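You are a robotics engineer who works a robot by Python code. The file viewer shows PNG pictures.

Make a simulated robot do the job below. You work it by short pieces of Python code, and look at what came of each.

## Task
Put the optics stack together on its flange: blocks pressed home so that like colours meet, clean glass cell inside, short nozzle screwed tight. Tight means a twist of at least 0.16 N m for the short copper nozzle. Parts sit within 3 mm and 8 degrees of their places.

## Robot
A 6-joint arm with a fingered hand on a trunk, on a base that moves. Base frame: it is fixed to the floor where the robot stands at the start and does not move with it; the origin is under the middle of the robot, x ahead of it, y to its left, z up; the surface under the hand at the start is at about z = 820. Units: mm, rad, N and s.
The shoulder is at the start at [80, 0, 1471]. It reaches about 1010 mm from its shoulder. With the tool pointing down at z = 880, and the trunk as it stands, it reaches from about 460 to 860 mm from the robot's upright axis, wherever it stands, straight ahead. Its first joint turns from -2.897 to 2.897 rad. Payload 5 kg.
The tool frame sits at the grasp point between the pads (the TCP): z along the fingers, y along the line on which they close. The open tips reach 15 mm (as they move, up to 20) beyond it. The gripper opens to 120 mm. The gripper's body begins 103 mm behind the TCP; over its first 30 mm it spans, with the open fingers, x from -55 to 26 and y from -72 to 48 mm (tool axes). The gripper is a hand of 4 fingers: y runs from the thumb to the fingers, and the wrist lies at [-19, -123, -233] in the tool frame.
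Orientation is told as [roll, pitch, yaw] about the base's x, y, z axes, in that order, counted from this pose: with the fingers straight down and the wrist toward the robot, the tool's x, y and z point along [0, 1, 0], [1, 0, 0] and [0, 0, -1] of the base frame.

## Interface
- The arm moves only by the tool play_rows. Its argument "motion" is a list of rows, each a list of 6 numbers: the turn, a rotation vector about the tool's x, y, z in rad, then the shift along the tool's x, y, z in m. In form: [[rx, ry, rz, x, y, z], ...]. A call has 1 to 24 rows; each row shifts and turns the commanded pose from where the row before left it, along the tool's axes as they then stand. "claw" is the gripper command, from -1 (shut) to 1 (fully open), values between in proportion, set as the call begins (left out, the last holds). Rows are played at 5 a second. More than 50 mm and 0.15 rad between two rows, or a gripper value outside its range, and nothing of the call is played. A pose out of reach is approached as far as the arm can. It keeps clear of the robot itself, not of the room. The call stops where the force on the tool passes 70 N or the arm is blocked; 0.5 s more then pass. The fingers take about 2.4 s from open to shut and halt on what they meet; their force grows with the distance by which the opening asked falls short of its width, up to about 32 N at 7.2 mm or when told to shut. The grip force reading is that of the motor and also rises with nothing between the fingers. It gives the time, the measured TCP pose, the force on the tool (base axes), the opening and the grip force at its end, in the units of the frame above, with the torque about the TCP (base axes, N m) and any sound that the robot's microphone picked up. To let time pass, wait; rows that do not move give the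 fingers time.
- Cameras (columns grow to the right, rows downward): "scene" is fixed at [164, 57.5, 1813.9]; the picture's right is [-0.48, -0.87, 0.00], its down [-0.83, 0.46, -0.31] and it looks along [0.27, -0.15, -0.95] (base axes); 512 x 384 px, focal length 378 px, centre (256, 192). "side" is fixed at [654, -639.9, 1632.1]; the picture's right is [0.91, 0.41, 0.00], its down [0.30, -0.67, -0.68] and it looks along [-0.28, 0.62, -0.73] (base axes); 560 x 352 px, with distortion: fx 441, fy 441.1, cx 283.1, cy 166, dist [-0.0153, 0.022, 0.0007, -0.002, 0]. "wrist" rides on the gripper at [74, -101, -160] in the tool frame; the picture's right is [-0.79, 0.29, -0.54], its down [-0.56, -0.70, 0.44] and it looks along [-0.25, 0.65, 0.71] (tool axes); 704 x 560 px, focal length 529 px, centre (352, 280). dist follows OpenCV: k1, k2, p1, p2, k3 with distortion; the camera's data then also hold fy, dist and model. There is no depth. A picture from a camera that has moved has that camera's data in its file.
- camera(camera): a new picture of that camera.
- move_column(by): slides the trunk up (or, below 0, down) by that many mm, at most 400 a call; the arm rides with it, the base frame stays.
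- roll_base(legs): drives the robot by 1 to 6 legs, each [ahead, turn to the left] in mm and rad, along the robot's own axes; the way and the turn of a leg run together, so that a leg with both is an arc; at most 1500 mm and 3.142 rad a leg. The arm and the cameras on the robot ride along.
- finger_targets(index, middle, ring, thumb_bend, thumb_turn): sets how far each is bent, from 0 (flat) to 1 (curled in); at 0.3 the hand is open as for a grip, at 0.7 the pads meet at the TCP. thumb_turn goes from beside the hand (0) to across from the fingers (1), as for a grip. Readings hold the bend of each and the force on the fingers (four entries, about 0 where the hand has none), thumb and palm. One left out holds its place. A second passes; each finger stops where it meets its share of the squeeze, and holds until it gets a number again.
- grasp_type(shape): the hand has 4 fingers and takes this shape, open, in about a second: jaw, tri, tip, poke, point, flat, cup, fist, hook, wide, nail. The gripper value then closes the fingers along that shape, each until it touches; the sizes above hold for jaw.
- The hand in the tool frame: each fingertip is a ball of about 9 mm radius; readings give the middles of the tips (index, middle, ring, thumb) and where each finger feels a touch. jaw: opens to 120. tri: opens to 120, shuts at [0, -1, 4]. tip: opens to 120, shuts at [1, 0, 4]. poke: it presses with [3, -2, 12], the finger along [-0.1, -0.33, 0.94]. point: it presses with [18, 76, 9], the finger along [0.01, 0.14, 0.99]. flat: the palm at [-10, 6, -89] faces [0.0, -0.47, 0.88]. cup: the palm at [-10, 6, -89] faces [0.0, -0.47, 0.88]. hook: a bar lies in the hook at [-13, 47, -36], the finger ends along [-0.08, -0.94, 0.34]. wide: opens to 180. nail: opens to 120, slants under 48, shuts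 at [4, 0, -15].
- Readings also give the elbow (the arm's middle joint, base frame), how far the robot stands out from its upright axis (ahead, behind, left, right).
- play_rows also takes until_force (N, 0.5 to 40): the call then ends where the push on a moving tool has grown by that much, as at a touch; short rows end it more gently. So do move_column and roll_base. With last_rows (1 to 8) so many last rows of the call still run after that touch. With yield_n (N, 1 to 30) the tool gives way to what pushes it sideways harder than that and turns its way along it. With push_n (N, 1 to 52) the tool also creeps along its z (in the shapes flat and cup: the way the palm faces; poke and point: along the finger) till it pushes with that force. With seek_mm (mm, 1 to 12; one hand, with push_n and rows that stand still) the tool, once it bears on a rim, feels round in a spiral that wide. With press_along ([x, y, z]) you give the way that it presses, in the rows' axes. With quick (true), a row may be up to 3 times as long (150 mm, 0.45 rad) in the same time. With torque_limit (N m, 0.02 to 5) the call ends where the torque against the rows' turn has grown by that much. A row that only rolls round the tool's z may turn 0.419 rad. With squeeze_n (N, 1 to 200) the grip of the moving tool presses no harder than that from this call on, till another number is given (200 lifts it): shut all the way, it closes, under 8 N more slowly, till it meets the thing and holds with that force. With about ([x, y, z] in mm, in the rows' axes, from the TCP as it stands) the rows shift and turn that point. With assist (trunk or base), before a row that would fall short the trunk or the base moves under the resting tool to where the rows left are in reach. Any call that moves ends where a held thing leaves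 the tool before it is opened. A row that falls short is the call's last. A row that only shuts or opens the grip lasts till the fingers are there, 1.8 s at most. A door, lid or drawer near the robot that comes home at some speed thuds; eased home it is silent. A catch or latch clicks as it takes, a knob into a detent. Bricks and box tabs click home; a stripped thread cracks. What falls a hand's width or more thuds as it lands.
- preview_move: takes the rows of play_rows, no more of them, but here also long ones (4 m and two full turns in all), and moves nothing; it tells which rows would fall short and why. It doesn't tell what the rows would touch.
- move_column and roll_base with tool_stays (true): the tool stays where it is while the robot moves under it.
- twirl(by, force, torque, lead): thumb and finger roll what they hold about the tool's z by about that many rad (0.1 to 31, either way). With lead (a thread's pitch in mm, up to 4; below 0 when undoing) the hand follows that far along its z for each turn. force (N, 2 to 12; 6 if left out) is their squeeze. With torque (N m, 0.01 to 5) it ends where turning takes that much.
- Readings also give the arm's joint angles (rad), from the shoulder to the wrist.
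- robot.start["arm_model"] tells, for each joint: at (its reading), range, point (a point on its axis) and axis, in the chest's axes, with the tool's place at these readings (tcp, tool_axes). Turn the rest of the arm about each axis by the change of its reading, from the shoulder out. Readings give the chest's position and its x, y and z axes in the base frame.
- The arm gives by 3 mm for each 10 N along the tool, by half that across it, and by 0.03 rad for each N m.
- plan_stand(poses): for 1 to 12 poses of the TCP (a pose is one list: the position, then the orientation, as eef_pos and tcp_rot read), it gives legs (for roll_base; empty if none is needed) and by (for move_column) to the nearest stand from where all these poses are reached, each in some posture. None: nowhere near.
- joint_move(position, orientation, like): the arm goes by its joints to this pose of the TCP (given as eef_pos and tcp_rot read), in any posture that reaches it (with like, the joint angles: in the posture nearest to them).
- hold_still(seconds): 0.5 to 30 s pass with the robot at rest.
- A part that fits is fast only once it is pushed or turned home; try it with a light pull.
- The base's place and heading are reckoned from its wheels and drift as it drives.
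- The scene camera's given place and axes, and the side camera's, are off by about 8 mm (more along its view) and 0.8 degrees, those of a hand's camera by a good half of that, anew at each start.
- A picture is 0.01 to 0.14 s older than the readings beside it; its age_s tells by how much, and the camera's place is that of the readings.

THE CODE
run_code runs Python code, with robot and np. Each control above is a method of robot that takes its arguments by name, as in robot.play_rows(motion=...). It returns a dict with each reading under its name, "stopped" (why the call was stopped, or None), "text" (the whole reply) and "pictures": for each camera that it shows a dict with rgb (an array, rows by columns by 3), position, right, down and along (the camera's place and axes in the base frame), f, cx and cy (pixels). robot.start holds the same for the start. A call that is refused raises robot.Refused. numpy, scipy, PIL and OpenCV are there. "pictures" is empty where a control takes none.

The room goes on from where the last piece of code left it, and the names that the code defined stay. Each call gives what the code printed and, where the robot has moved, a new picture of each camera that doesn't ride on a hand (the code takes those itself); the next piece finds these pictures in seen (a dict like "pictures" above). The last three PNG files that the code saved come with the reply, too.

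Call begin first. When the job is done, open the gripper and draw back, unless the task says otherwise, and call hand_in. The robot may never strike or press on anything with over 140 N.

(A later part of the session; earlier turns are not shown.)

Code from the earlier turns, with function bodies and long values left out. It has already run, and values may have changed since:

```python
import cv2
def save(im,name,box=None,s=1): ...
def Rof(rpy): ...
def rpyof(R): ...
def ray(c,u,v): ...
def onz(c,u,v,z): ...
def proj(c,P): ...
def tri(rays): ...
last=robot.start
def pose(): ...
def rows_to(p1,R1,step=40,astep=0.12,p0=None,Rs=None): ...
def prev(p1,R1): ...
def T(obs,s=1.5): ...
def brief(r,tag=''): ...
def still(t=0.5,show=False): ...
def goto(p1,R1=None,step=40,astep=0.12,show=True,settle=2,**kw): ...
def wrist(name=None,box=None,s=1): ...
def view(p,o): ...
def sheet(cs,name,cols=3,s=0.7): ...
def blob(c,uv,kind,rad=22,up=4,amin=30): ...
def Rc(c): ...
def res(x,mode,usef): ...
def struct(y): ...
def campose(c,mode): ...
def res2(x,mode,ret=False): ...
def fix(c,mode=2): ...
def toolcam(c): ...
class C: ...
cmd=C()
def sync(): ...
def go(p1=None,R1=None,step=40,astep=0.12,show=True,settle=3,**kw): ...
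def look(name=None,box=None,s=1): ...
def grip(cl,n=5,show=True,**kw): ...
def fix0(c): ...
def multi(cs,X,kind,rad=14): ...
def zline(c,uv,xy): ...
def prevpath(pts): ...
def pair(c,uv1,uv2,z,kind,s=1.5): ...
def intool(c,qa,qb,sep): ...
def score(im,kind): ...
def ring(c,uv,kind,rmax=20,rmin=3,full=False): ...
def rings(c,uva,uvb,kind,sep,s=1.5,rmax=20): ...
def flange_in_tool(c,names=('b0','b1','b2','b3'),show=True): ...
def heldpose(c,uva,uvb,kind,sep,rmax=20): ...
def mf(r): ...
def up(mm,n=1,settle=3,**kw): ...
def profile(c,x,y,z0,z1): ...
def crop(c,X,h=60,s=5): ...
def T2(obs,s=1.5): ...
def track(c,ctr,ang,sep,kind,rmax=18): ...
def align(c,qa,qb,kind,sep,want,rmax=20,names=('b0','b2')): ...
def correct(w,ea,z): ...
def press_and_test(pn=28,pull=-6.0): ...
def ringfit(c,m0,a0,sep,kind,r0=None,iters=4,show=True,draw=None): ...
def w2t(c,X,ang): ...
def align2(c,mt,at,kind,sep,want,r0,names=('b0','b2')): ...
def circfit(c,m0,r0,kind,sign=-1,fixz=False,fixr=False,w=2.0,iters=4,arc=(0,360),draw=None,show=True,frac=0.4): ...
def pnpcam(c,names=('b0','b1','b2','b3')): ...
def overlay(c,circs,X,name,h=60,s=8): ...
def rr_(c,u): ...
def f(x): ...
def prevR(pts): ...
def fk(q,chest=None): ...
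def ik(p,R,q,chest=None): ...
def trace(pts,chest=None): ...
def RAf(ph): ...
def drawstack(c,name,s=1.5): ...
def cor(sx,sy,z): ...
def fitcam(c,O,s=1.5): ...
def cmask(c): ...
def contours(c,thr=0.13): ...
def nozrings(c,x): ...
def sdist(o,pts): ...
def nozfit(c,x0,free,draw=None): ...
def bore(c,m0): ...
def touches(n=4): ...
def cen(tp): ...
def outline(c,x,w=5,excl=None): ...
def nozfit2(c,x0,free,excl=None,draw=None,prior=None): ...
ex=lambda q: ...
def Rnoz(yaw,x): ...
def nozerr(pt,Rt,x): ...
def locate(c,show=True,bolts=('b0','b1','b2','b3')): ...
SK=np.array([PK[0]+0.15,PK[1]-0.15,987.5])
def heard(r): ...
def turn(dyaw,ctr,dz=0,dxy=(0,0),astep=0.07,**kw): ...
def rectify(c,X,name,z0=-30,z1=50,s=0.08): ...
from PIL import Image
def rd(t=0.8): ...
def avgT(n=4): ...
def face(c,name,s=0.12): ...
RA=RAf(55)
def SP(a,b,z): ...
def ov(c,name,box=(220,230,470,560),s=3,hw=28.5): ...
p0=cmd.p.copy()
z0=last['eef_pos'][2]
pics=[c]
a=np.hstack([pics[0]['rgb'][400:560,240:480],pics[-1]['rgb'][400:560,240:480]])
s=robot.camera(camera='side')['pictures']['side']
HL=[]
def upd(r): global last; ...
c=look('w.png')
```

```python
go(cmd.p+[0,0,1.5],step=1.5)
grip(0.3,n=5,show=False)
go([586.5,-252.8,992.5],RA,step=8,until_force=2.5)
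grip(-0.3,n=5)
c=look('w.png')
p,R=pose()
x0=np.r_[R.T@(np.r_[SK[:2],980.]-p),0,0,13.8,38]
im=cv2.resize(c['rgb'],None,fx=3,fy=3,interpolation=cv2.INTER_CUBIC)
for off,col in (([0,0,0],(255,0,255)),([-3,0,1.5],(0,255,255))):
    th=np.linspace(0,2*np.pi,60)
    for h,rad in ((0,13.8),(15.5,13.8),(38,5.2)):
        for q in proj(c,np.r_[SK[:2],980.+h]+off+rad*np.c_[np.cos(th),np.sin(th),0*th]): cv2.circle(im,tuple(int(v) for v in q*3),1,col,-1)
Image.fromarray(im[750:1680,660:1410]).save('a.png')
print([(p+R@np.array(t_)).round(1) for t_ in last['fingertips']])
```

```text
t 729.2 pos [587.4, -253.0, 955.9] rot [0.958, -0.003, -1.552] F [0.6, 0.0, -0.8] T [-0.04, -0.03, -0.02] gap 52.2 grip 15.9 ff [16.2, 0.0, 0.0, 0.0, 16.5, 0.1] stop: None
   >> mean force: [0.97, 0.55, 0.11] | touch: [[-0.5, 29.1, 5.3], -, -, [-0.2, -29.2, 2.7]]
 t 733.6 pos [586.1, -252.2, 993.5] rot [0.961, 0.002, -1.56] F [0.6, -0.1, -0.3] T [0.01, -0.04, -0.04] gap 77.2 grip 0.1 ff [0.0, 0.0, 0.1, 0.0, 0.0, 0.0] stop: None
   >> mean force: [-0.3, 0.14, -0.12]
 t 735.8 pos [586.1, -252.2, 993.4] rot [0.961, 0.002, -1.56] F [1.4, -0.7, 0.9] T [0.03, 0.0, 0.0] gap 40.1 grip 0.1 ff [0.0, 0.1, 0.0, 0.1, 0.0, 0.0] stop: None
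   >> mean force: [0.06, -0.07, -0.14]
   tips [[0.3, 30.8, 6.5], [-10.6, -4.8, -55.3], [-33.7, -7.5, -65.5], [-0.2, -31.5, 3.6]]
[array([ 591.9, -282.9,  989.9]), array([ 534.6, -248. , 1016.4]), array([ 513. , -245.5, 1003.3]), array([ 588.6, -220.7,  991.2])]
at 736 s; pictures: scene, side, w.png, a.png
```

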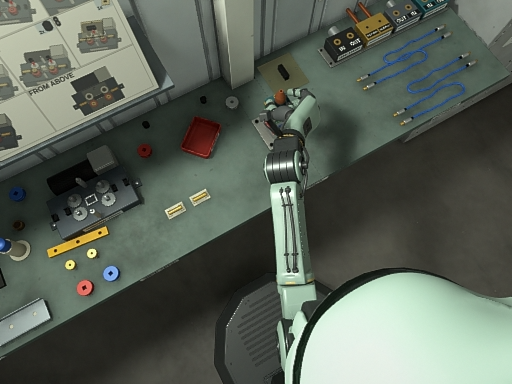

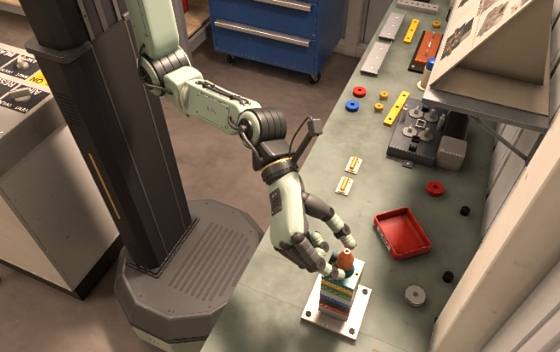

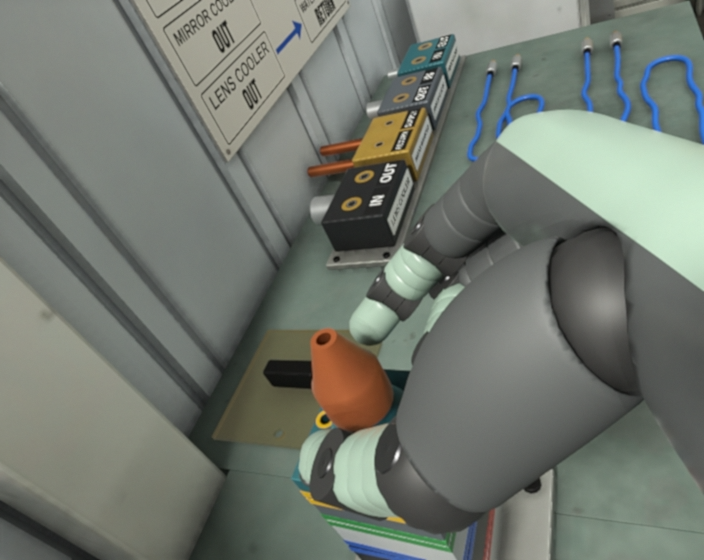

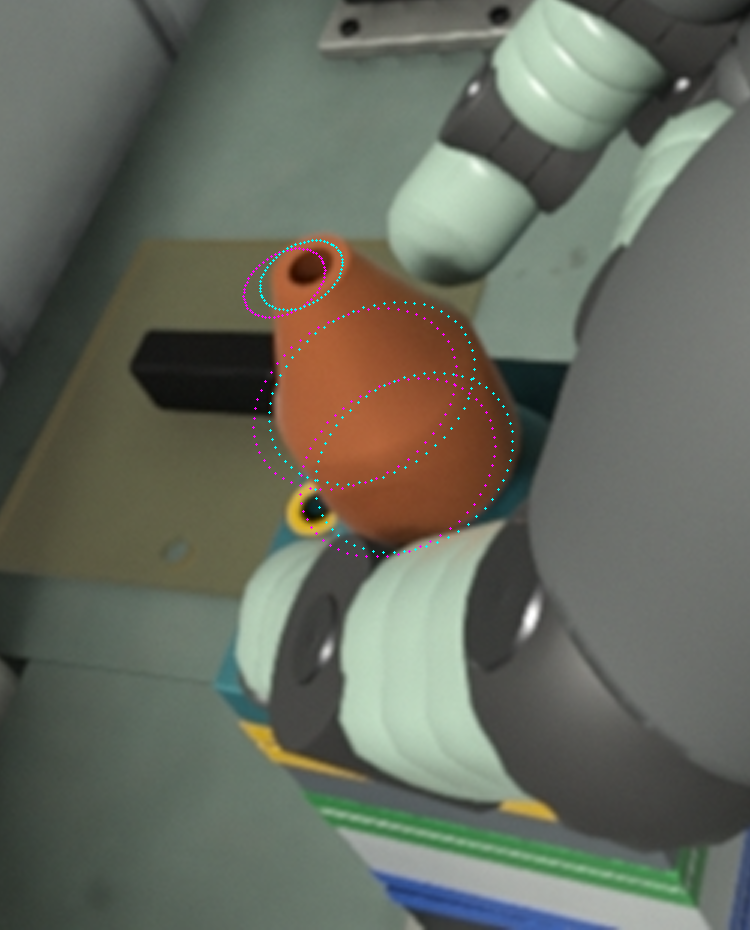

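```python
go(cmd.p+[-2.0,-0.3,-0.8],step=2)
r=grip(-1,n=8,squeeze_n=6,show=False); r=rd()
r=grip(-1,n=4,squeeze_n=13,show=False); r=rd()
if np.linalg.norm(mf(r)[:2])<2.2:
    p0=cmd.p.copy();z0=last['eef_pos'][2];pics=[look()]
    for k in range(1,9):
        r=go(p0+[0,0,k*1.0],show=False,settle=5)
        print(k,r['eef_pos'],r.get('mean force'),r['torque'],r['finger_gap'],r.get('touch'))
        if mf(r)[2]<-8.5 or heard(r) or r['eef_pos'][2]-z0>5.0: break
    pics.append(look())
    a=np.hstack([pics[0]['rgb'][400:560,270:510],pics[-1]['rgb'][400:560,270:510]])
    Image.fromarray(a).resize((1680,560),Image.BICUBIC).save('a.png')
```

```text
t 737.4 pos [584.2, -251.0, 992.5] rot [0.963, 0.002, -1.558] F [0.5, -0.5, -0.2] T [0.0, 0.02, -0.02] gap 40.1 grip 0.0 ff [0.0, 0.1, 0.0, 0.1, 0.1, 0.0] stop: None
   >> mean force: [0.14, 0.38, 0.13]
   F [-0.29, -1.18, -0.1] T [0.0, 0.02, 0.02] ff [5.4, 0.0, 0.1, 0.0, 4.3, 0.0] yaw [0.962, 0.001, -1.56] touch [[1.1, 14.1, 5.4], None, None, [0.1, -12.6, 3.8]] []
   F [-0.09, -1.67, 0.22] T [0.02, 0.02, -0.01] ff [12.3, 0.1, 0.0, 0.1, 10.9, 0.0] yaw [0.962, 0.001, -1.56] touch [[1.3, 14.0, 4.6], None, None, [-0.6, -12.2, 2.8]] []
1 [584.2, -251.2, 992.4] [-0.38, -1.13, 0.05] [-0.02, -0.02, 0.0] 22.2 [[1.3, 15.4, 5.0], None, None, [0.4, -13.6, 4.0]]
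2 [584.3, -251.4, 992.7] [-0.31, -0.19, -1.38] [0.0, -0.02, 0.01] 22.1 [[0.9, 13.8, 5.1], None, None, [0.1, -12.7, 3.7]]
3 [586.1, -252.1, 993.6] [0.17, 0.02, -5.82] [0.04, 0.05, -0.02] 22.8 [[1.2, 14.1, 5.2], None, None, [0.2, -12.8, 3.6]]
4 [586.1, -252.1, 993.6] [0.15, 0.06, -6.5] [0.04, 0.05, -0.02] 22.8 [[0.7, 13.5, 5.8], None, None, [-0.6, -12.8, 4.1]]
5 [583.8, -253.6, 995.3] [0.14, 0.4, -6.94] [0.0, 0.05, -0.02] 22.8 [[1.1, 13.8, 5.6], None, None, [0.3, -13.0, 2.8]]
6 [585.5, -252.6, 995.2] [0.13, -0.04, -6.82] [-0.01, 0.06, 0.03] 21.0 [[1.4, 13.9, 5.1], None, None, [1.2, -13.2, 4.4]]
7 [585.1, -254.1, 997.7] [0.64, 0.06, -6.54] [0.0, 0.05, -0.01] 20.7 [[0.9, 15.2, 5.0], None, None, [0.9, -12.3, 3.9]]
at 753 s; pictures: scene, side, a.png
```

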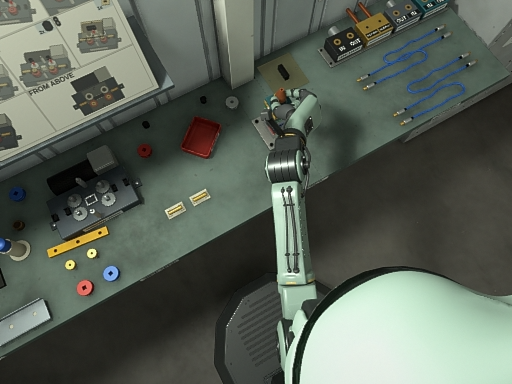

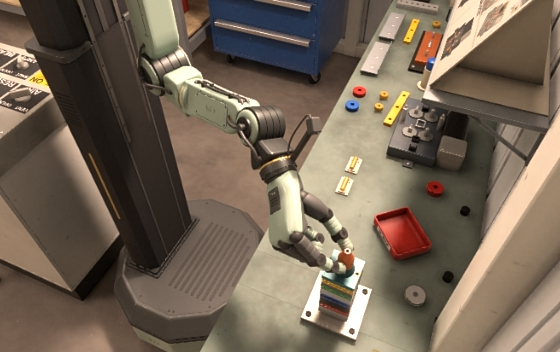

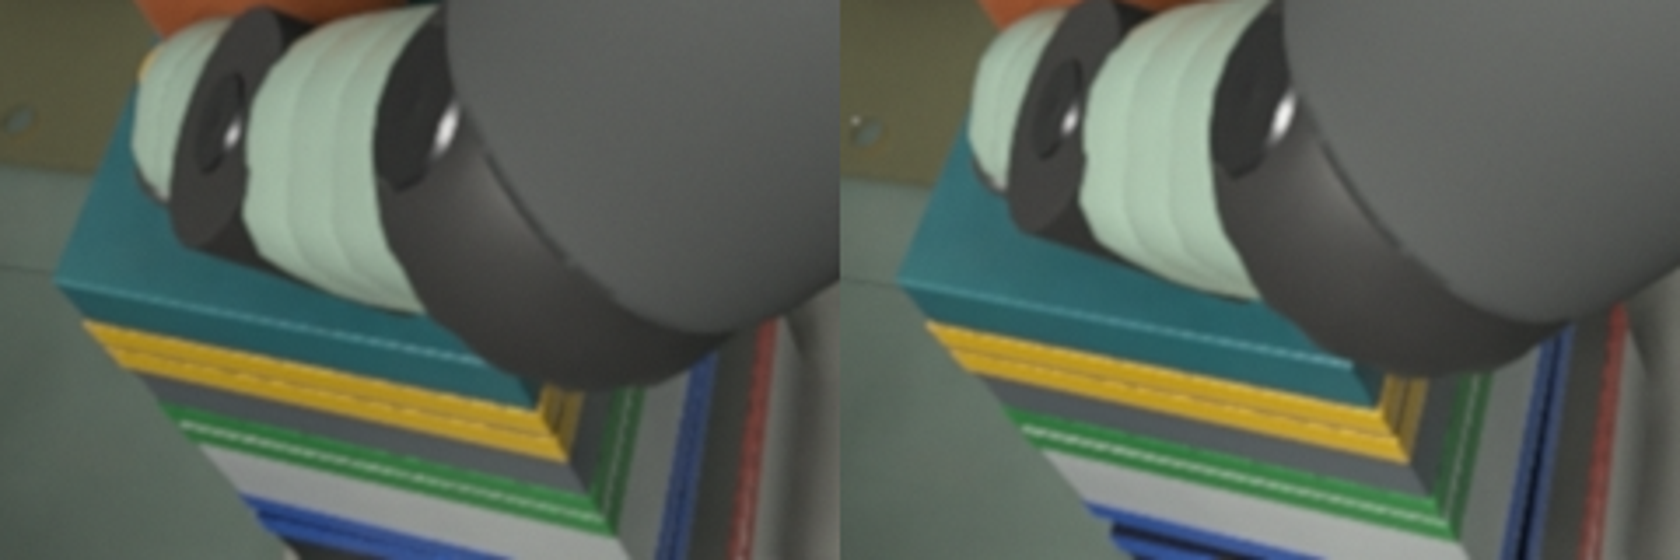

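```python
r=go(p0+[0,0,0.5],step=0.8)
for i in range(4):
    if mf(last)[2]>-1.5: break
    r=go(cmd.p+[0,0,-0.8],step=0.8)
grip(0.4,n=6,show=False)
go([584.5,-252.8,915.5],RA,step=6,until_force=2.5)
c=look('w.png'); ov(c,'a.png',box=(180,150,470,560))
```

```text
t 755.3 pos [584.5, -252.0, 992.2] rot [0.963, 0.001, -1.561] F [-1.2, 1.7, -1.2] T [0.0, 0.01, -0.02] gap 22.2 grip 13.0 ff [11.3, 0.0, 0.0, 0.0, 11.7, 0.0] stop: None
   >> mean force: [-1.2, 0.07, -1.93] | touch: [[1.2, 13.5, 5.1], -, -, [1.3, -13.4, 2.8]]
 t 756.2 pos [584.4, -252.1, 992.0] rot [0.961, 0.001, -1.559] F [-0.5, -0.2, -0.9] T [-0.04, -0.01, -0.02] gap 22.2 grip 13.4 ff [11.6, 0.0, 0.1, 0.0, 11.6, 0.0] stop: None
   >> mean force: [-0.7, 0.44, -1.36] | touch: [[1.1, 13.9, 5.1], -, -, [1.2, -13.1, 2.4]]
 t 763.0 pos [584.0, -252.2, 915.7] rot [0.964, 0.001, -1.559] F [0.3, -0.9, -0.1] T [0.03, 0.0, 0.01] gap 82.6 grip 0.0 ff [0.0, 0.0, 0.1, 0.0, 0.0, 0.0] stop: None
   >> mean force: [0.1, -0.03, -0.22]
tips [array([ 589. , -303.3,  912.8]), array([ 531.6, -248.5,  938.7]), array([ 511.1, -245.3,  926.2]), array([ 585.2, -200.6,  913.9])]
at 763 s; pictures: scene, side, w.png, a.png
```

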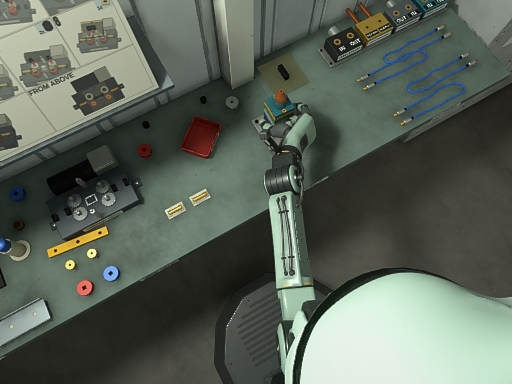

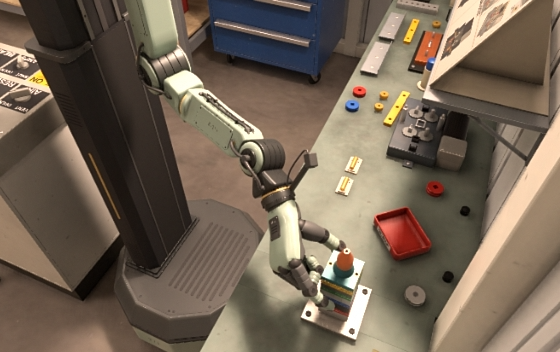

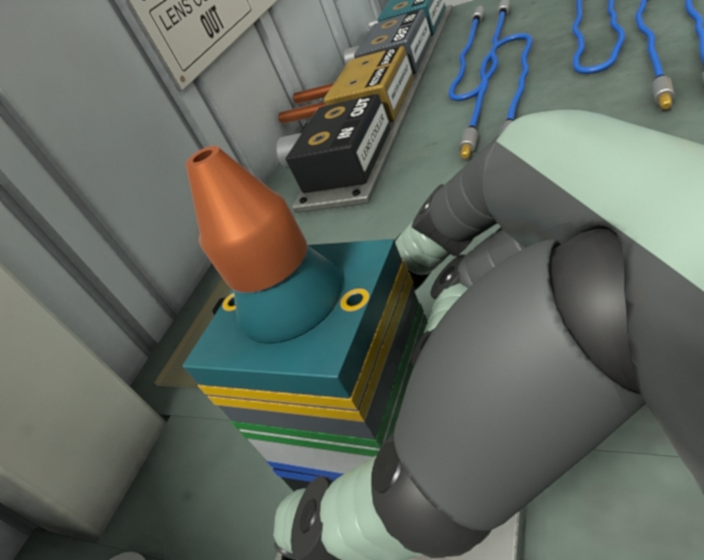

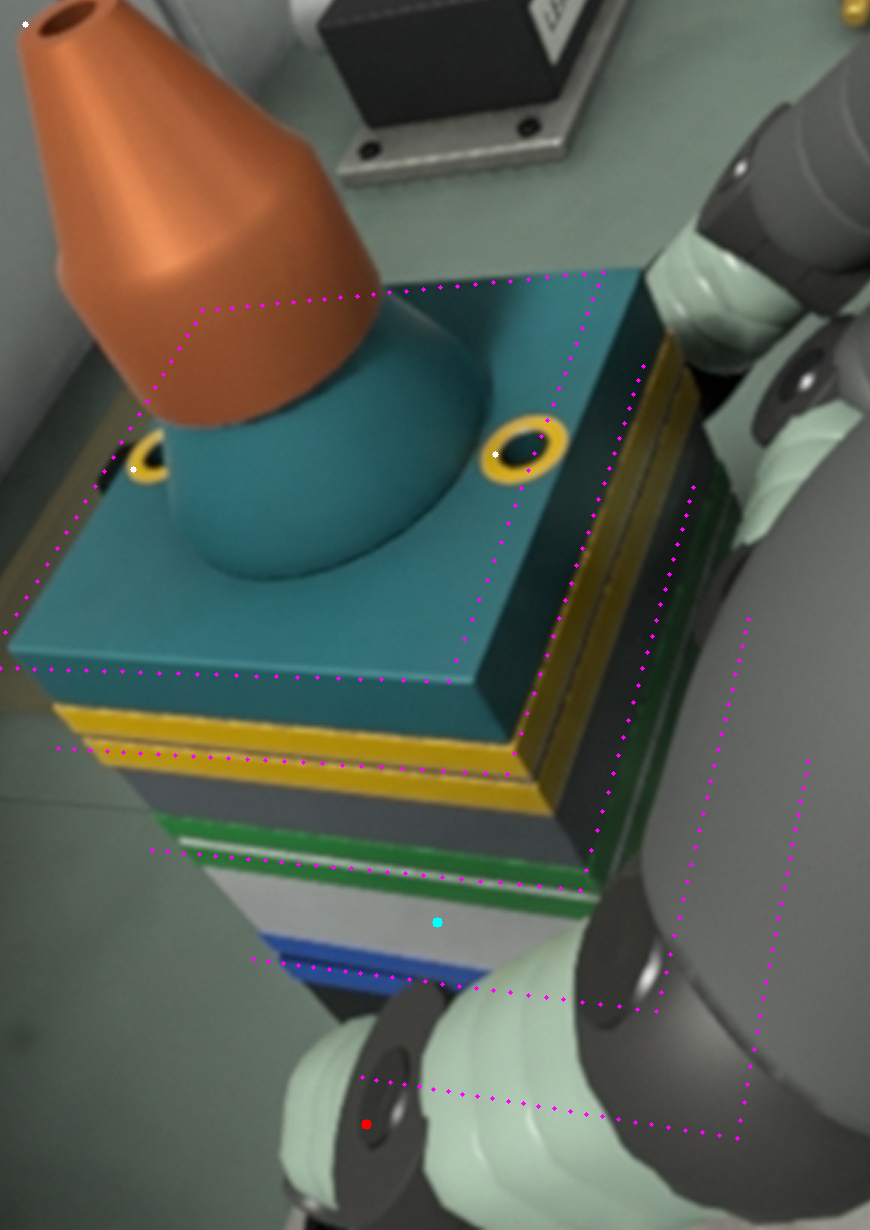

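```python
n0=len(HL)
grip(0.05,n=4,show=False); r=grip(-1,n=8,squeeze_n=7,show=False); r=rd()
r=grip(-1,n=4,squeeze_n=18,show=False); r=rd()
if len(HL)==n0:
    r=go(cmd.p+[0,0,-9],step=0.8,until_force=8,settle=0)
r=rd()
c=look('w.png')
print(HL)
```

```text
F [0.16, -0.1, 0.12] T [0.01, 0.02, -0.04] ff [6.4, 0.0, 0.1, 0.1, 6.0, 0.0] yaw [0.962, 0.003, -1.561] touch [[0.5, 28.8, 5.2], None, None, [-0.4, -29.2, 3.2]] []
   F [0.51, -0.17, -0.05] T [-0.04, 0.01, -0.04] ff [17.6, 0.0, 0.1, 0.1, 17.6, 0.1] yaw [0.962, 0.001, -1.561] touch [[0.3, 29.5, 5.0], None, None, [-0.3, -29.5, 3.4]] []
   !!!! 772.5 ['heard: snap']
 t 772.5 pos [584.3, -252.3, 915.3] rot [0.964, -0.001, -1.558] F [1.0, -0.9, 2.0] T [0.01, -0.04, 0.01] gap 51.5 grip 17.8 ff [17.6, 0.0, 0.0, 0.0, 16.9, 0.1] stop: stopped in row 10: the force on the tool changed by as much as was asked; the commanded pose now lies on the row's line, as far along as the tool got
   >> touch: [[-0.4, 28.8, 4.6], -, -, [-0.1, -29.5, 3.4]] | heard: snap | stopped in row 10: the force on the tool changed by as much as was asked; the commanded pose now lies on the row's line, as far along as the tool got
   F [2.09, -1.19, 2.81] T [-0.05, -0.02, -0.01] ff [17.8, 0.1, 0.1, 0.0, 16.7, 0.0] yaw [0.964, -0.001, -1.558] touch [[0.1, 28.8, 5.7], None, None, [-0.1, -28.6, 2.3]] []
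[(772.5, ['heard: snap'])]
at 774 s; pictures: scene, side, w.png
```

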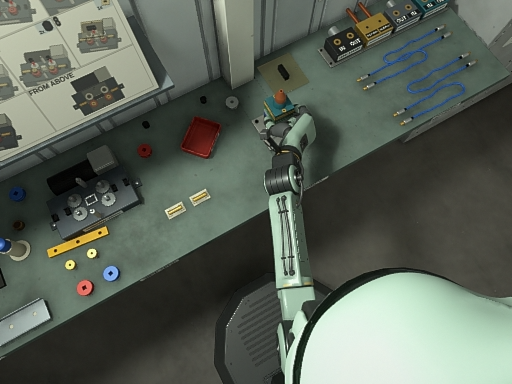

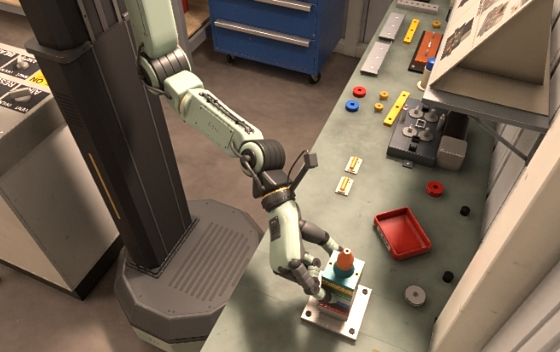

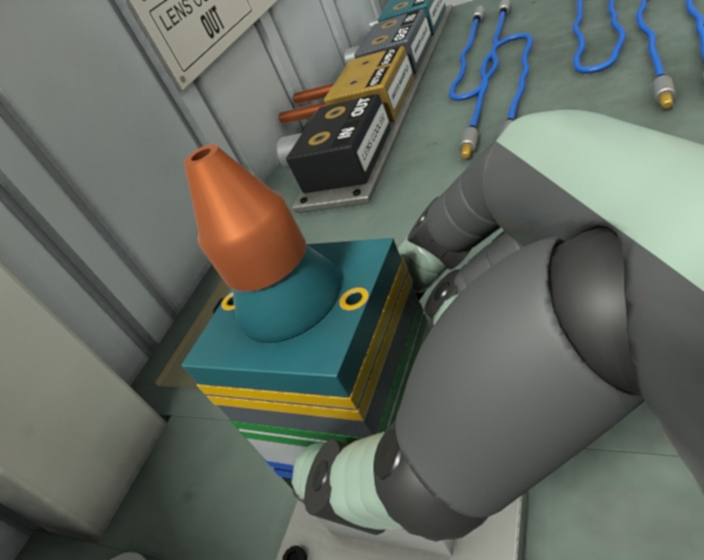

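```python
p0=cmd.p.copy();z0=last['eef_pos'][2];pics=[c];n0=len(HL)
for k in range(1,14):
    r=go(p0+[0,0,k*1.0],show=False,settle=5)
    print(k,r['eef_pos'],r.get('mean force'),r['torque'],r['finger_gap'])
    if mf(r)[2]<-12.3 or len(HL)>n0 or r['eef_pos'][2]-z0>6.0: break
pics.append(look())
s=robot.camera(camera='side')['pictures']['side']
Image.fromarray(s['rgb'][240:345,290:385]).resize((760,840),Image.BICUBIC).save('b.png')
r=rd()
```

```text
1 [584.4, -252.2, 915.6] [2.55, -1.62, 1.83] [0.06, 0.0, -0.08] 51.5
2 [584.4, -252.2, 915.6] [2.67, -1.48, 1.9] [0.02, -0.03, 0.0] 51.5
3 [584.4, -252.1, 915.8] [4.12, -1.52, -0.12] [-0.01, 0.01, -0.03] 51.5
   !!!! 779.4 ['heard: pop']
4 [584.4, -252.0, 915.9] [4.44, -1.08, -1.59] [0.05, 0.01, 0.0] 51.2
   F [3.86, -1.63, -1.46] T [0.06, -0.01, -0.01] ff [18.3, 0.1, 0.0, 0.0, 17.1, 0.0] yaw [0.96, 0.002, -1.559] touch [[0.6, 29.6, 4.7], None, None, [-1.3, -28.8, 3.1]] []
at 781 s; pictures: scene, side, b.png
```

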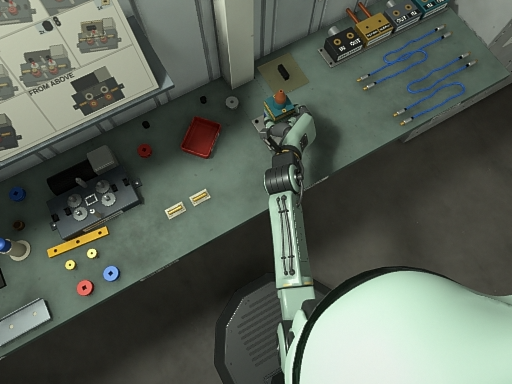

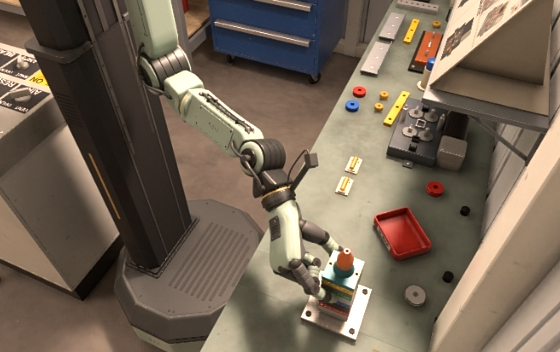

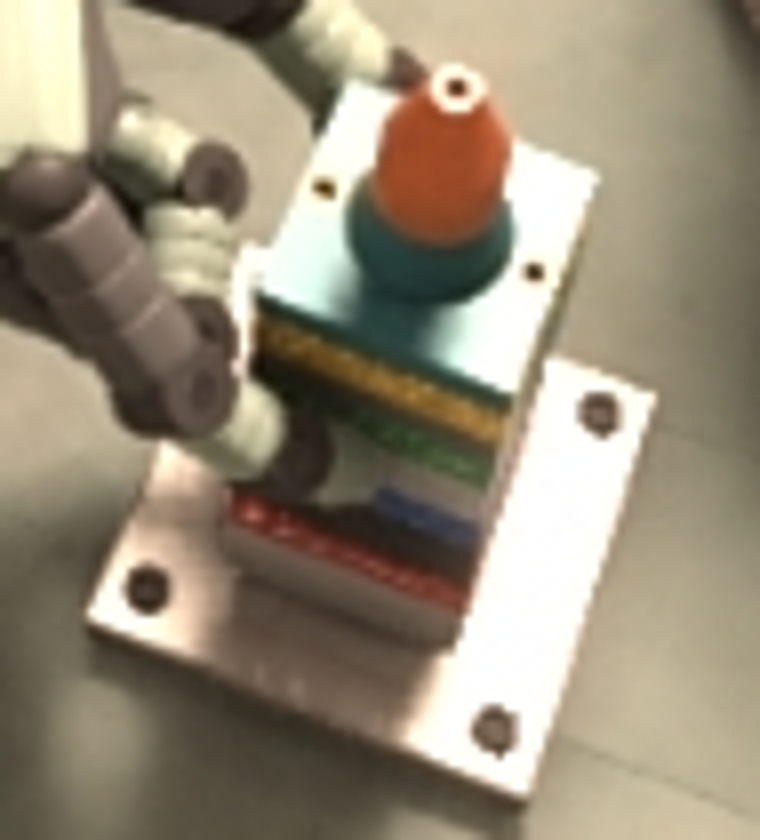

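```python
grip(0.1,n=4,show=False); r=rd()
r=grip(-1,n=6,squeeze_n=7,show=False); r=grip(-1,n=4,squeeze_n=18,show=False); r=rd()
z0=last['eef_pos'][2];p0=cmd.p.copy();n0=len(HL);cA=look()
for k in range(1,14):
    F_=mf(last); dxy=np.clip(0.2*F_[:2],-0.5,0.5)
    r=go(cmd.p+np.r_[dxy,1.0],show=False,settle=5)
    print(k,r['eef_pos'],r.get('mean force'),r['torque'],r['finger_gap'])
    if mf(r)[2]<-12.3 or len(HL)>n0 or r['eef_pos'][2]-z0>5.0: break
cB=look('w.png')
s=robot.camera(camera='side')['pictures']['side']
Image.fromarray(s['rgb'][240:345,290:385]).resize((760,840),Image.BICUBIC).save('b.png')
r=rd()
```

```text
F [-0.13, -0.01, -0.09] T [0.02, -0.02, 0.01] ff [0.0, 0.0, 0.1, 0.1, 0.1, 0.0] yaw [0.962, 0.003, -1.558] touch None []
   F [-0.07, -1.18, 0.19] T [-0.02, 0.0, -0.05] ff [16.7, 0.1, 0.0, 0.0, 15.7, 0.1] yaw [0.962, 0.001, -1.56] touch [[0.1, 29.3, 4.2], None, None, [-0.1, -28.8, 2.4]] []
1 [583.5, -251.2, 917.6] [0.67, -0.54, -4.86] [0.04, 0.02, -0.05] 50.5
2 [583.7, -253.2, 918.6] [1.09, 0.71, -8.2] [0.05, 0.03, 0.0] 49.9
3 [584.9, -251.9, 917.0] [0.8, 0.01, -8.7] [-0.03, 0.05, 0.01] 50.1
4 [584.6, -252.0, 920.0] [0.58, 0.03, -9.45] [0.01, 0.07, 0.03] 50.1
5 [585.2, -251.4, 920.0] [0.32, -0.14, -9.28] [0.02, 0.06, 0.03] 50.1
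6 [583.9, -253.0, 919.9] [0.34, 0.08, -9.55] [-0.02, 0.05, 0.02] 50.1
7 [584.7, -253.1, 922.6] [0.5, 0.17, -9.37] [-0.02, 0.06, 0.01] 50.1
   F [0.52, 0.03, -9.29] T [-0.02, 0.05, -0.01] ff [15.9, 0.0, 0.1, 0.0, 15.9, 0.0] yaw [0.96, 0.001, -1.558] touch [[0.3, 28.3, 5.2], None, None, [0.2, -29.3, 2.8]] []
at 799 s; pictures: scene, side, w.png, b.png
```

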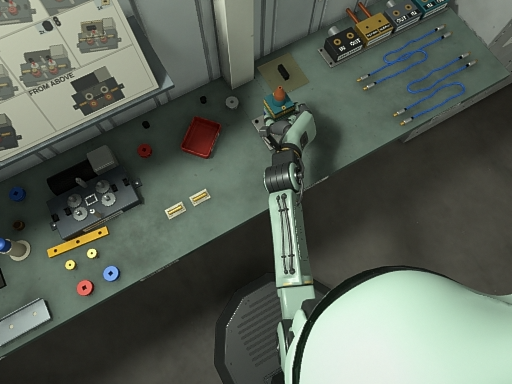

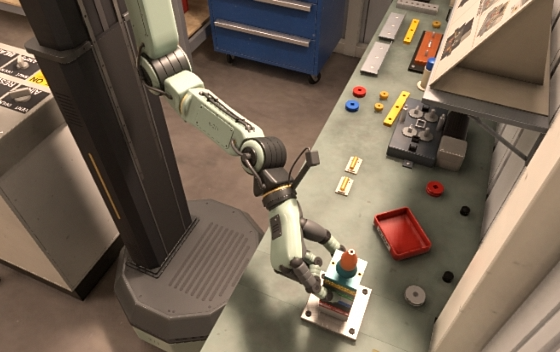

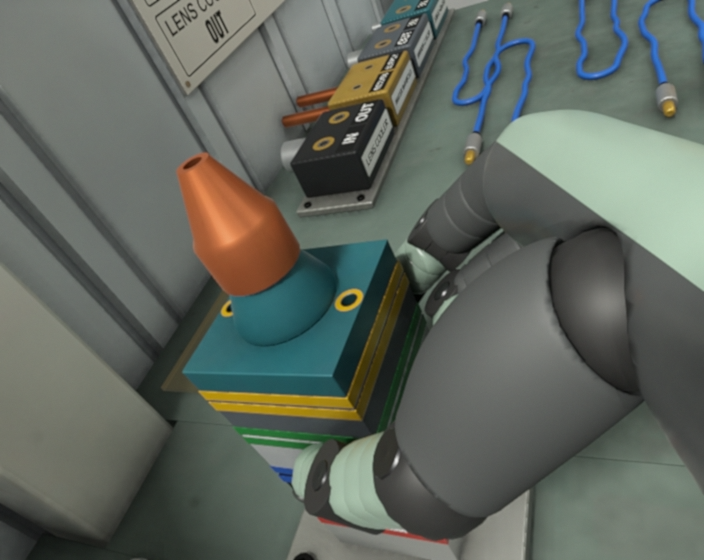

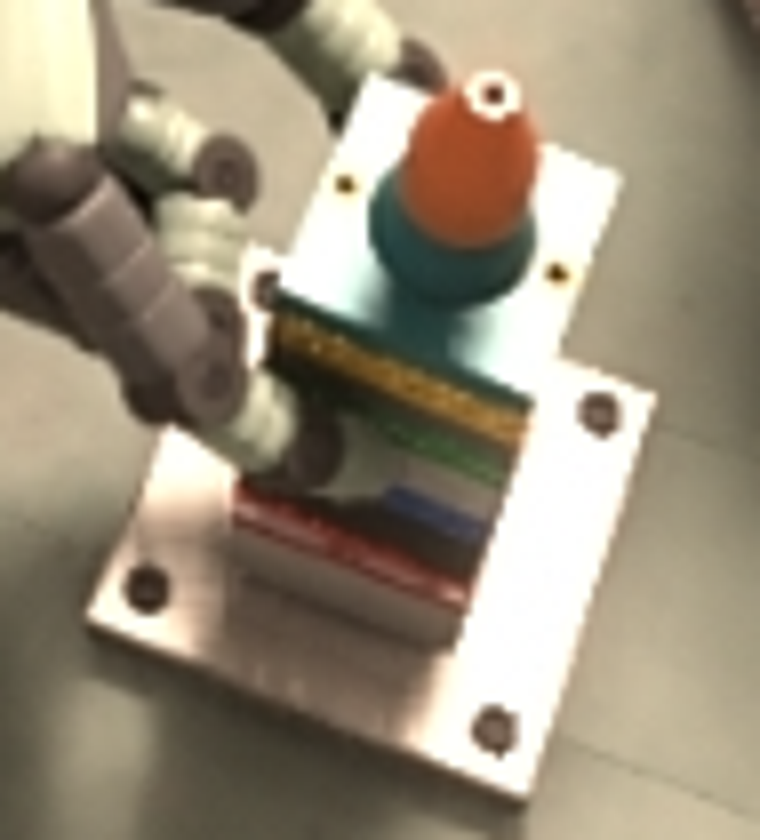

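```python
for k in range(1,16):
    F_=mf(last); dxy=np.clip(0.2*F_[:2],-0.5,0.5)
    r=go(cmd.p+np.r_[dxy,-1.0],show=False,settle=3)
    print(k,r['eef_pos'],r.get('mean force'),r['torque'],r['finger_gap'])
    if mf(r)[2]>-0.8 or len(HL)>n0: break
cB=look('w.png')
s=robot.camera(camera='side')['pictures']['side']
Image.fromarray(s['rgb'][240:345,290:385]).resize((760,840),Image.BICUBIC).save('b.png')
r=rd()
```

```text
1 [586.1, -252.6, 921.7] [0.7, -0.38, -9.55] [-0.01, 0.05, 0.01] 50.1
2 [585.9, -252.8, 919.9] [0.39, -0.17, -9.49] [0.02, 0.06, 0.01] 50.1
3 [586.7, -252.3, 918.8] [0.27, -0.06, -9.41] [-0.02, 0.06, 0.0] 50.1
4 [585.7, -253.6, 918.2] [0.29, -0.32, -9.08] [0.0, 0.03, 0.03] 50.1
5 [586.3, -252.8, 917.0] [-1.13, 0.16, -7.49] [-0.06, 0.06, 0.0] 50.1
6 [583.6, -252.9, 916.8] [-0.91, 1.0, -6.51] [-0.06, 0.03, -0.02] 50.1
7 [584.4, -252.9, 915.8] [-1.29, 0.04, -5.81] [-0.04, 0.04, 0.04] 50.1
8 [583.6, -252.8, 915.3] [-0.6, -0.82, -3.36] [-0.11, 0.05, 0.01] 50.2
9 [583.5, -252.9, 915.0] [-1.13, 0.05, -1.48] [-0.12, -0.03, 0.07] 50.3
10 [583.1, -251.6, 915.5] [-0.8, 0.51, 1.31] [-0.11, 0.02, 0.04] 50.4
   F [-0.62, 0.11, 1.68] T [-0.11, -0.03, 0.03] ff [16.3, 0.1, 0.0, 0.0, 16.2, 0.1] yaw [0.964, -0.003, -1.557] touch [[0.7, 28.9, 5.2], None, None, [2.6, -28.8, 2.3]] []
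at 809 s; pictures: scene, side, w.png, b.png
```

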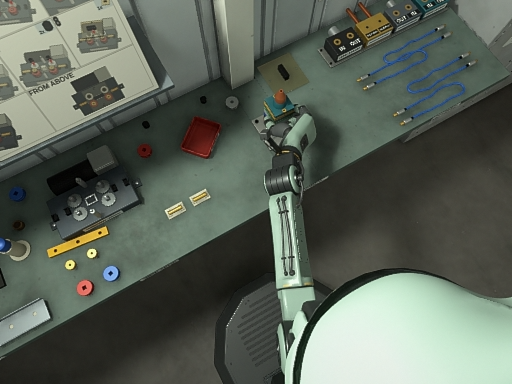

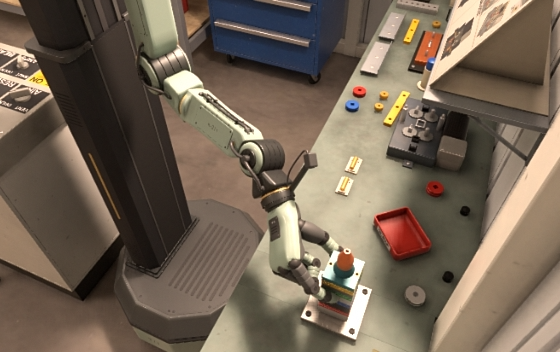

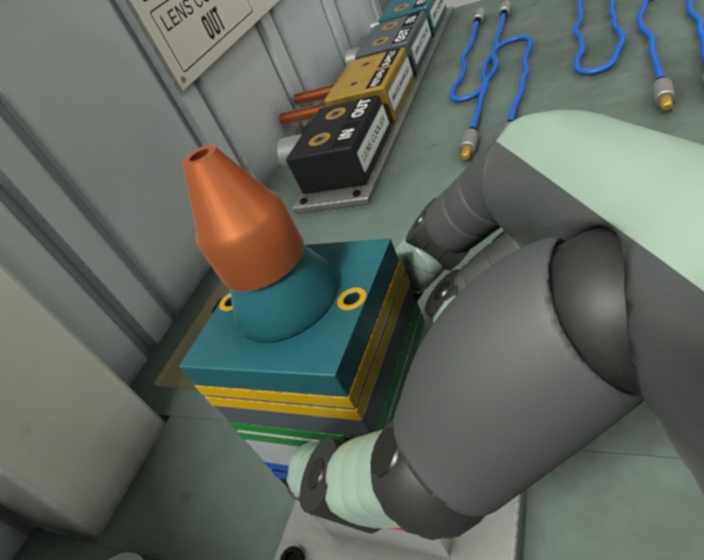

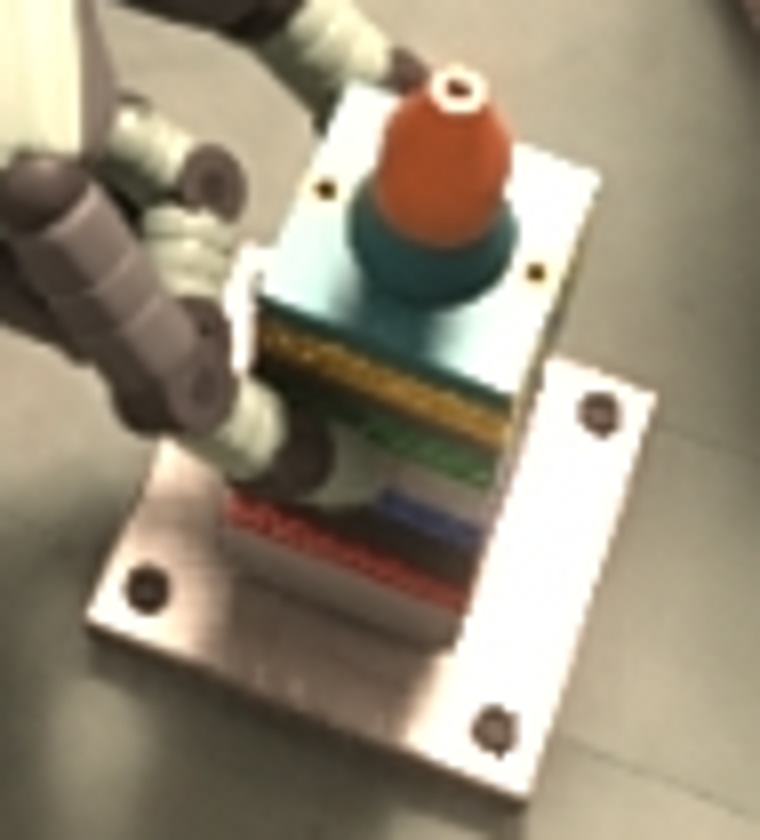

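```python
grip(0.4,n=6,show=False)
go([585.5,-252.8,884.0],RA,step=6,until_force=2.5)
c=look('w.png'); ov(c,'a.png',box=(150,100,470,560),s=2)
n0=len(HL)
grip(0.05,n=4,show=False); r=grip(-1,n=8,squeeze_n=7,show=False); r=rd()
r=grip(-1,n=4,squeeze_n=18,show=False); r=rd()
if len(HL)==n0:
    r=go(cmd.p+[0,0,-9],step=0.8,until_force=8,settle=0)
r=rd()
print(HL)
```

```text
t 813.5 pos [583.6, -252.6, 883.3] rot [0.957, 0.003, -1.558] F [0.2, 0.2, 1.0] T [-0.01, 0.02, -0.02] gap 86.8 grip 0.0 ff [0.0, 0.0, 0.0, 0.1, 0.0, 0.0] stop: None
   >> mean force: [-0.11, 0.06, -0.23]
tips [array([ 589.3, -304. ,  881.3]), array([ 531.6, -249.6,  906. ]), array([ 511.3, -246.3,  893.9]), array([ 586.5, -200.9,  881.3])]
   F [0.15, -0.31, -0.12] T [-0.02, 0.03, -0.01] ff [6.6, 0.0, 0.0, 0.0, 6.2, 0.0] yaw [0.957, 0.003, -1.558] touch [[-0.7, 28.6, 5.2], None, None, [-0.1, -28.2, 3.2]] []
   F [0.73, -0.2, -0.11] T [-0.05, -0.01, 0.0] ff [17.7, 0.0, 0.0, 0.0, 17.7, 0.0] yaw [0.957, 0.003, -1.558] touch [[-0.3, 29.0, 5.4], None, None, [-0.2, -28.7, 3.0]] []
   !!!! 823.0 ['heard: snap']
 t 823.0 pos [583.6, -252.7, 882.9] rot [0.962, 0.002, -1.557] F [0.6, 0.0, 2.8] T [-0.01, -0.04, 0.02] gap 51.4 grip 17.9 ff [18.2, 0.0, 0.1, 0.1, 18.4, 0.0] stop: stopped in row 8: the force on the tool changed by as much as was asked; the commanded pose now lies on the row's line, as far along as the tool got
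   >> touch: [[-0.2, 28.7, 5.6], -, -, [-0.2, -29.0, 2.6]] | heard: snap | stopped in row 8: the force on the tool changed by as much as was asked; the commanded pose now lies on the row's line, as far along as the tool got
   F [0.4, -0.14, 3.19] T [-0.06, 0.02, 0.05] ff [18.4, 0.1, 0.0, 0.0, 18.4, 0.1] yaw [0.958, 0.003, -1.557] touch [[0.0, 28.8, 5.2], None, None, [0.1, -29.3, 3.8]] []
[(772.5, ['heard: snap']), (779.4, ['heard: pop']), (823.0, ['heard: snap'])]
at 824 s; pictures: scene, side, w.png, a.png
```

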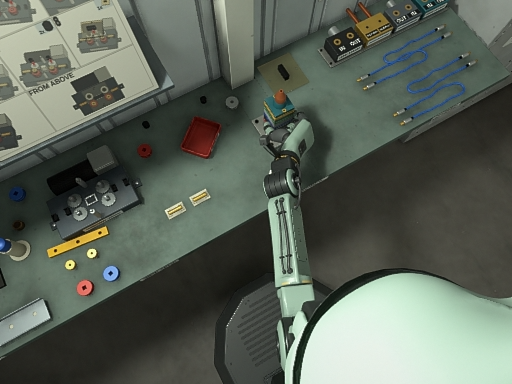

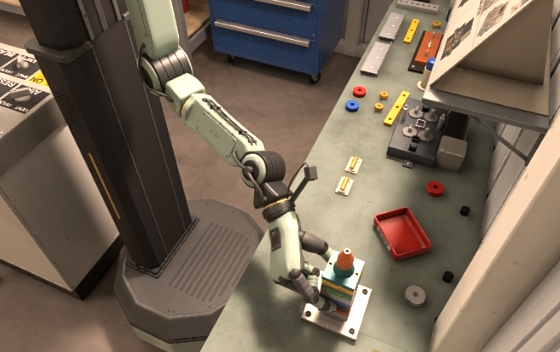

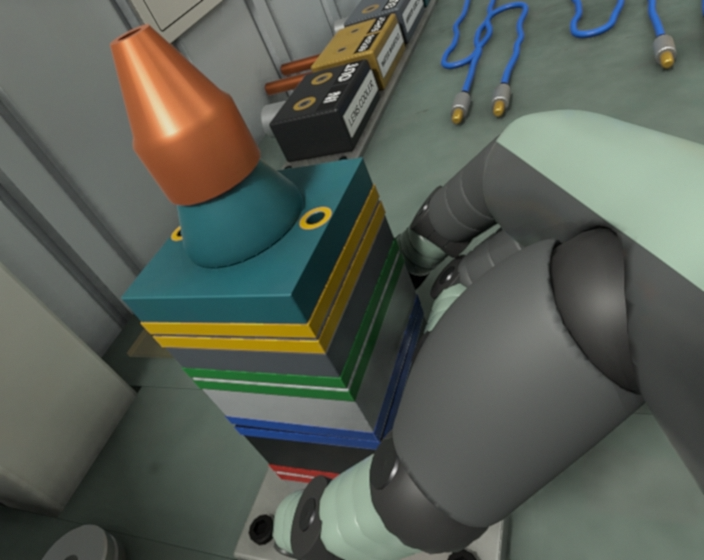

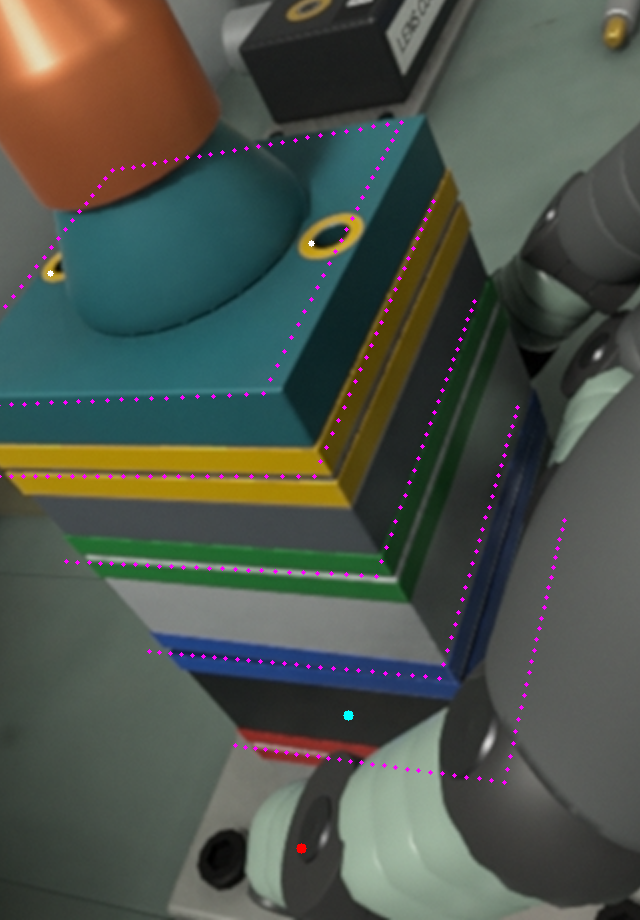

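```python
grip(0.4,n=6)
go([555,-252.8,895],RA,step=10,until_force=2.5)
go([520,-252,935],RA,step=20)
go([520,-252,1050],RA)
go([520,-252,1068],[0,0,-0.8])
go([515,-300,1060],[0,-0.4,0])
grip(-0.2,n=4,show=False)
go([515,-312,950],[0,-0.62,0],until_force=3)
c=look('w.png'); HW=28.5
face(c,'a.png'); rectify(c,np.r_[SK[:2],980.],'b.png')
print(HL)
```

```text
t 826.9 pos [583.9, -252.1, 881.0] rot [0.956, 0.005, -1.557] F [0.9, 0.5, 0.9] T [0.0, 0.0, -0.01] gap 84.4 grip 0.0 ff [0.0, 0.1, 0.1, 0.0, 0.0, 0.1] stop: None
   >> mean force: [-0.04, -0.09, 0.84]
   tips [[0.2, 51.3, 5.0], [-11.4, -4.6, -56.3], [-33.4, -9.8, -65.4], [0.2, -53.5, 2.6]]
 t 828.8 pos [555.9, -253.1, 892.7] rot [0.963, 0.001, -1.556] F [0.1, -0.6, -0.8] T [0.0, 0.01, 0.01] gap 84.4 grip 0.2 ff [0.0, 0.1, 0.0, 0.0, 0.1, 0.0] stop: None
   >> mean force: [-0.18, -0.36, 0.2]
 t 830.1 pos [520.9, -252.3, 932.6] rot [0.963, 0.001, -1.556] F [0.9, 0.4, 0.1] T [-0.03, -0.01, -0.04] gap 84.4 grip 0.0 ff [0.0, 0.0, 0.1, 0.1, 0.0, 0.0] stop: None
   >> mean force: [-0.28, 0.26, 0.02]
 t 831.4 pos [520.9, -251.3, 1048.7] rot [0.963, 0.001, -1.556] F [0.4, -0.5, 0.1] T [0.01, 0.01, 0.0] gap 84.4 grip 0.1 ff [0.0, 0.0, 0.1, 0.0, 0.0, 0.0] stop: None
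   >> mean force: [-0.34, 0.31, 0.19]
 t 834.3 pos [520.4, -251.9, 1066.0] rot [0.002, 0.0, -0.795] F [-0.8, -1.2, 0.7] T [-0.02, 0.02, -0.02] gap 84.4 grip 0.1 ff [0.0, 0.0, 0.0, 0.0, 0.0, 0.1] stop: None
   >> mean force: [-0.04, 0.16, -0.11]
 t 836.6 pos [514.4, -299.7, 1058.8] rot [-0.005, -0.402, 0.004] F [0.0, 0.5, -0.2] T [0.03, -0.01, 0.04] gap 84.4 grip 0.1 ff [0.1, 0.0, 0.0, 0.0, 0.1, 0.0] stop: None
   >> mean force: [-0.04, -0.13, 0.26]
 t 843.7 pos [514.6, -311.4, 950.8] rot [-0.002, -0.62, 0.001] F [-0.1, -0.1, -0.1] T [-0.01, 0.0, -0.02] gap 47.5 grip 0.1 ff [0.0, 0.0, 0.0, 0.0, 0.0, 0.0] stop: None
   >> mean force: [-0.07, -0.05, 0.21]
elev 9.46491944697344
[(772.5, ['heard: snap']), (779.4, ['heard: pop']), (823.0, ['heard: snap'])]
at 844 s; pictures: scene, side, w.png, a.png, b.png
```

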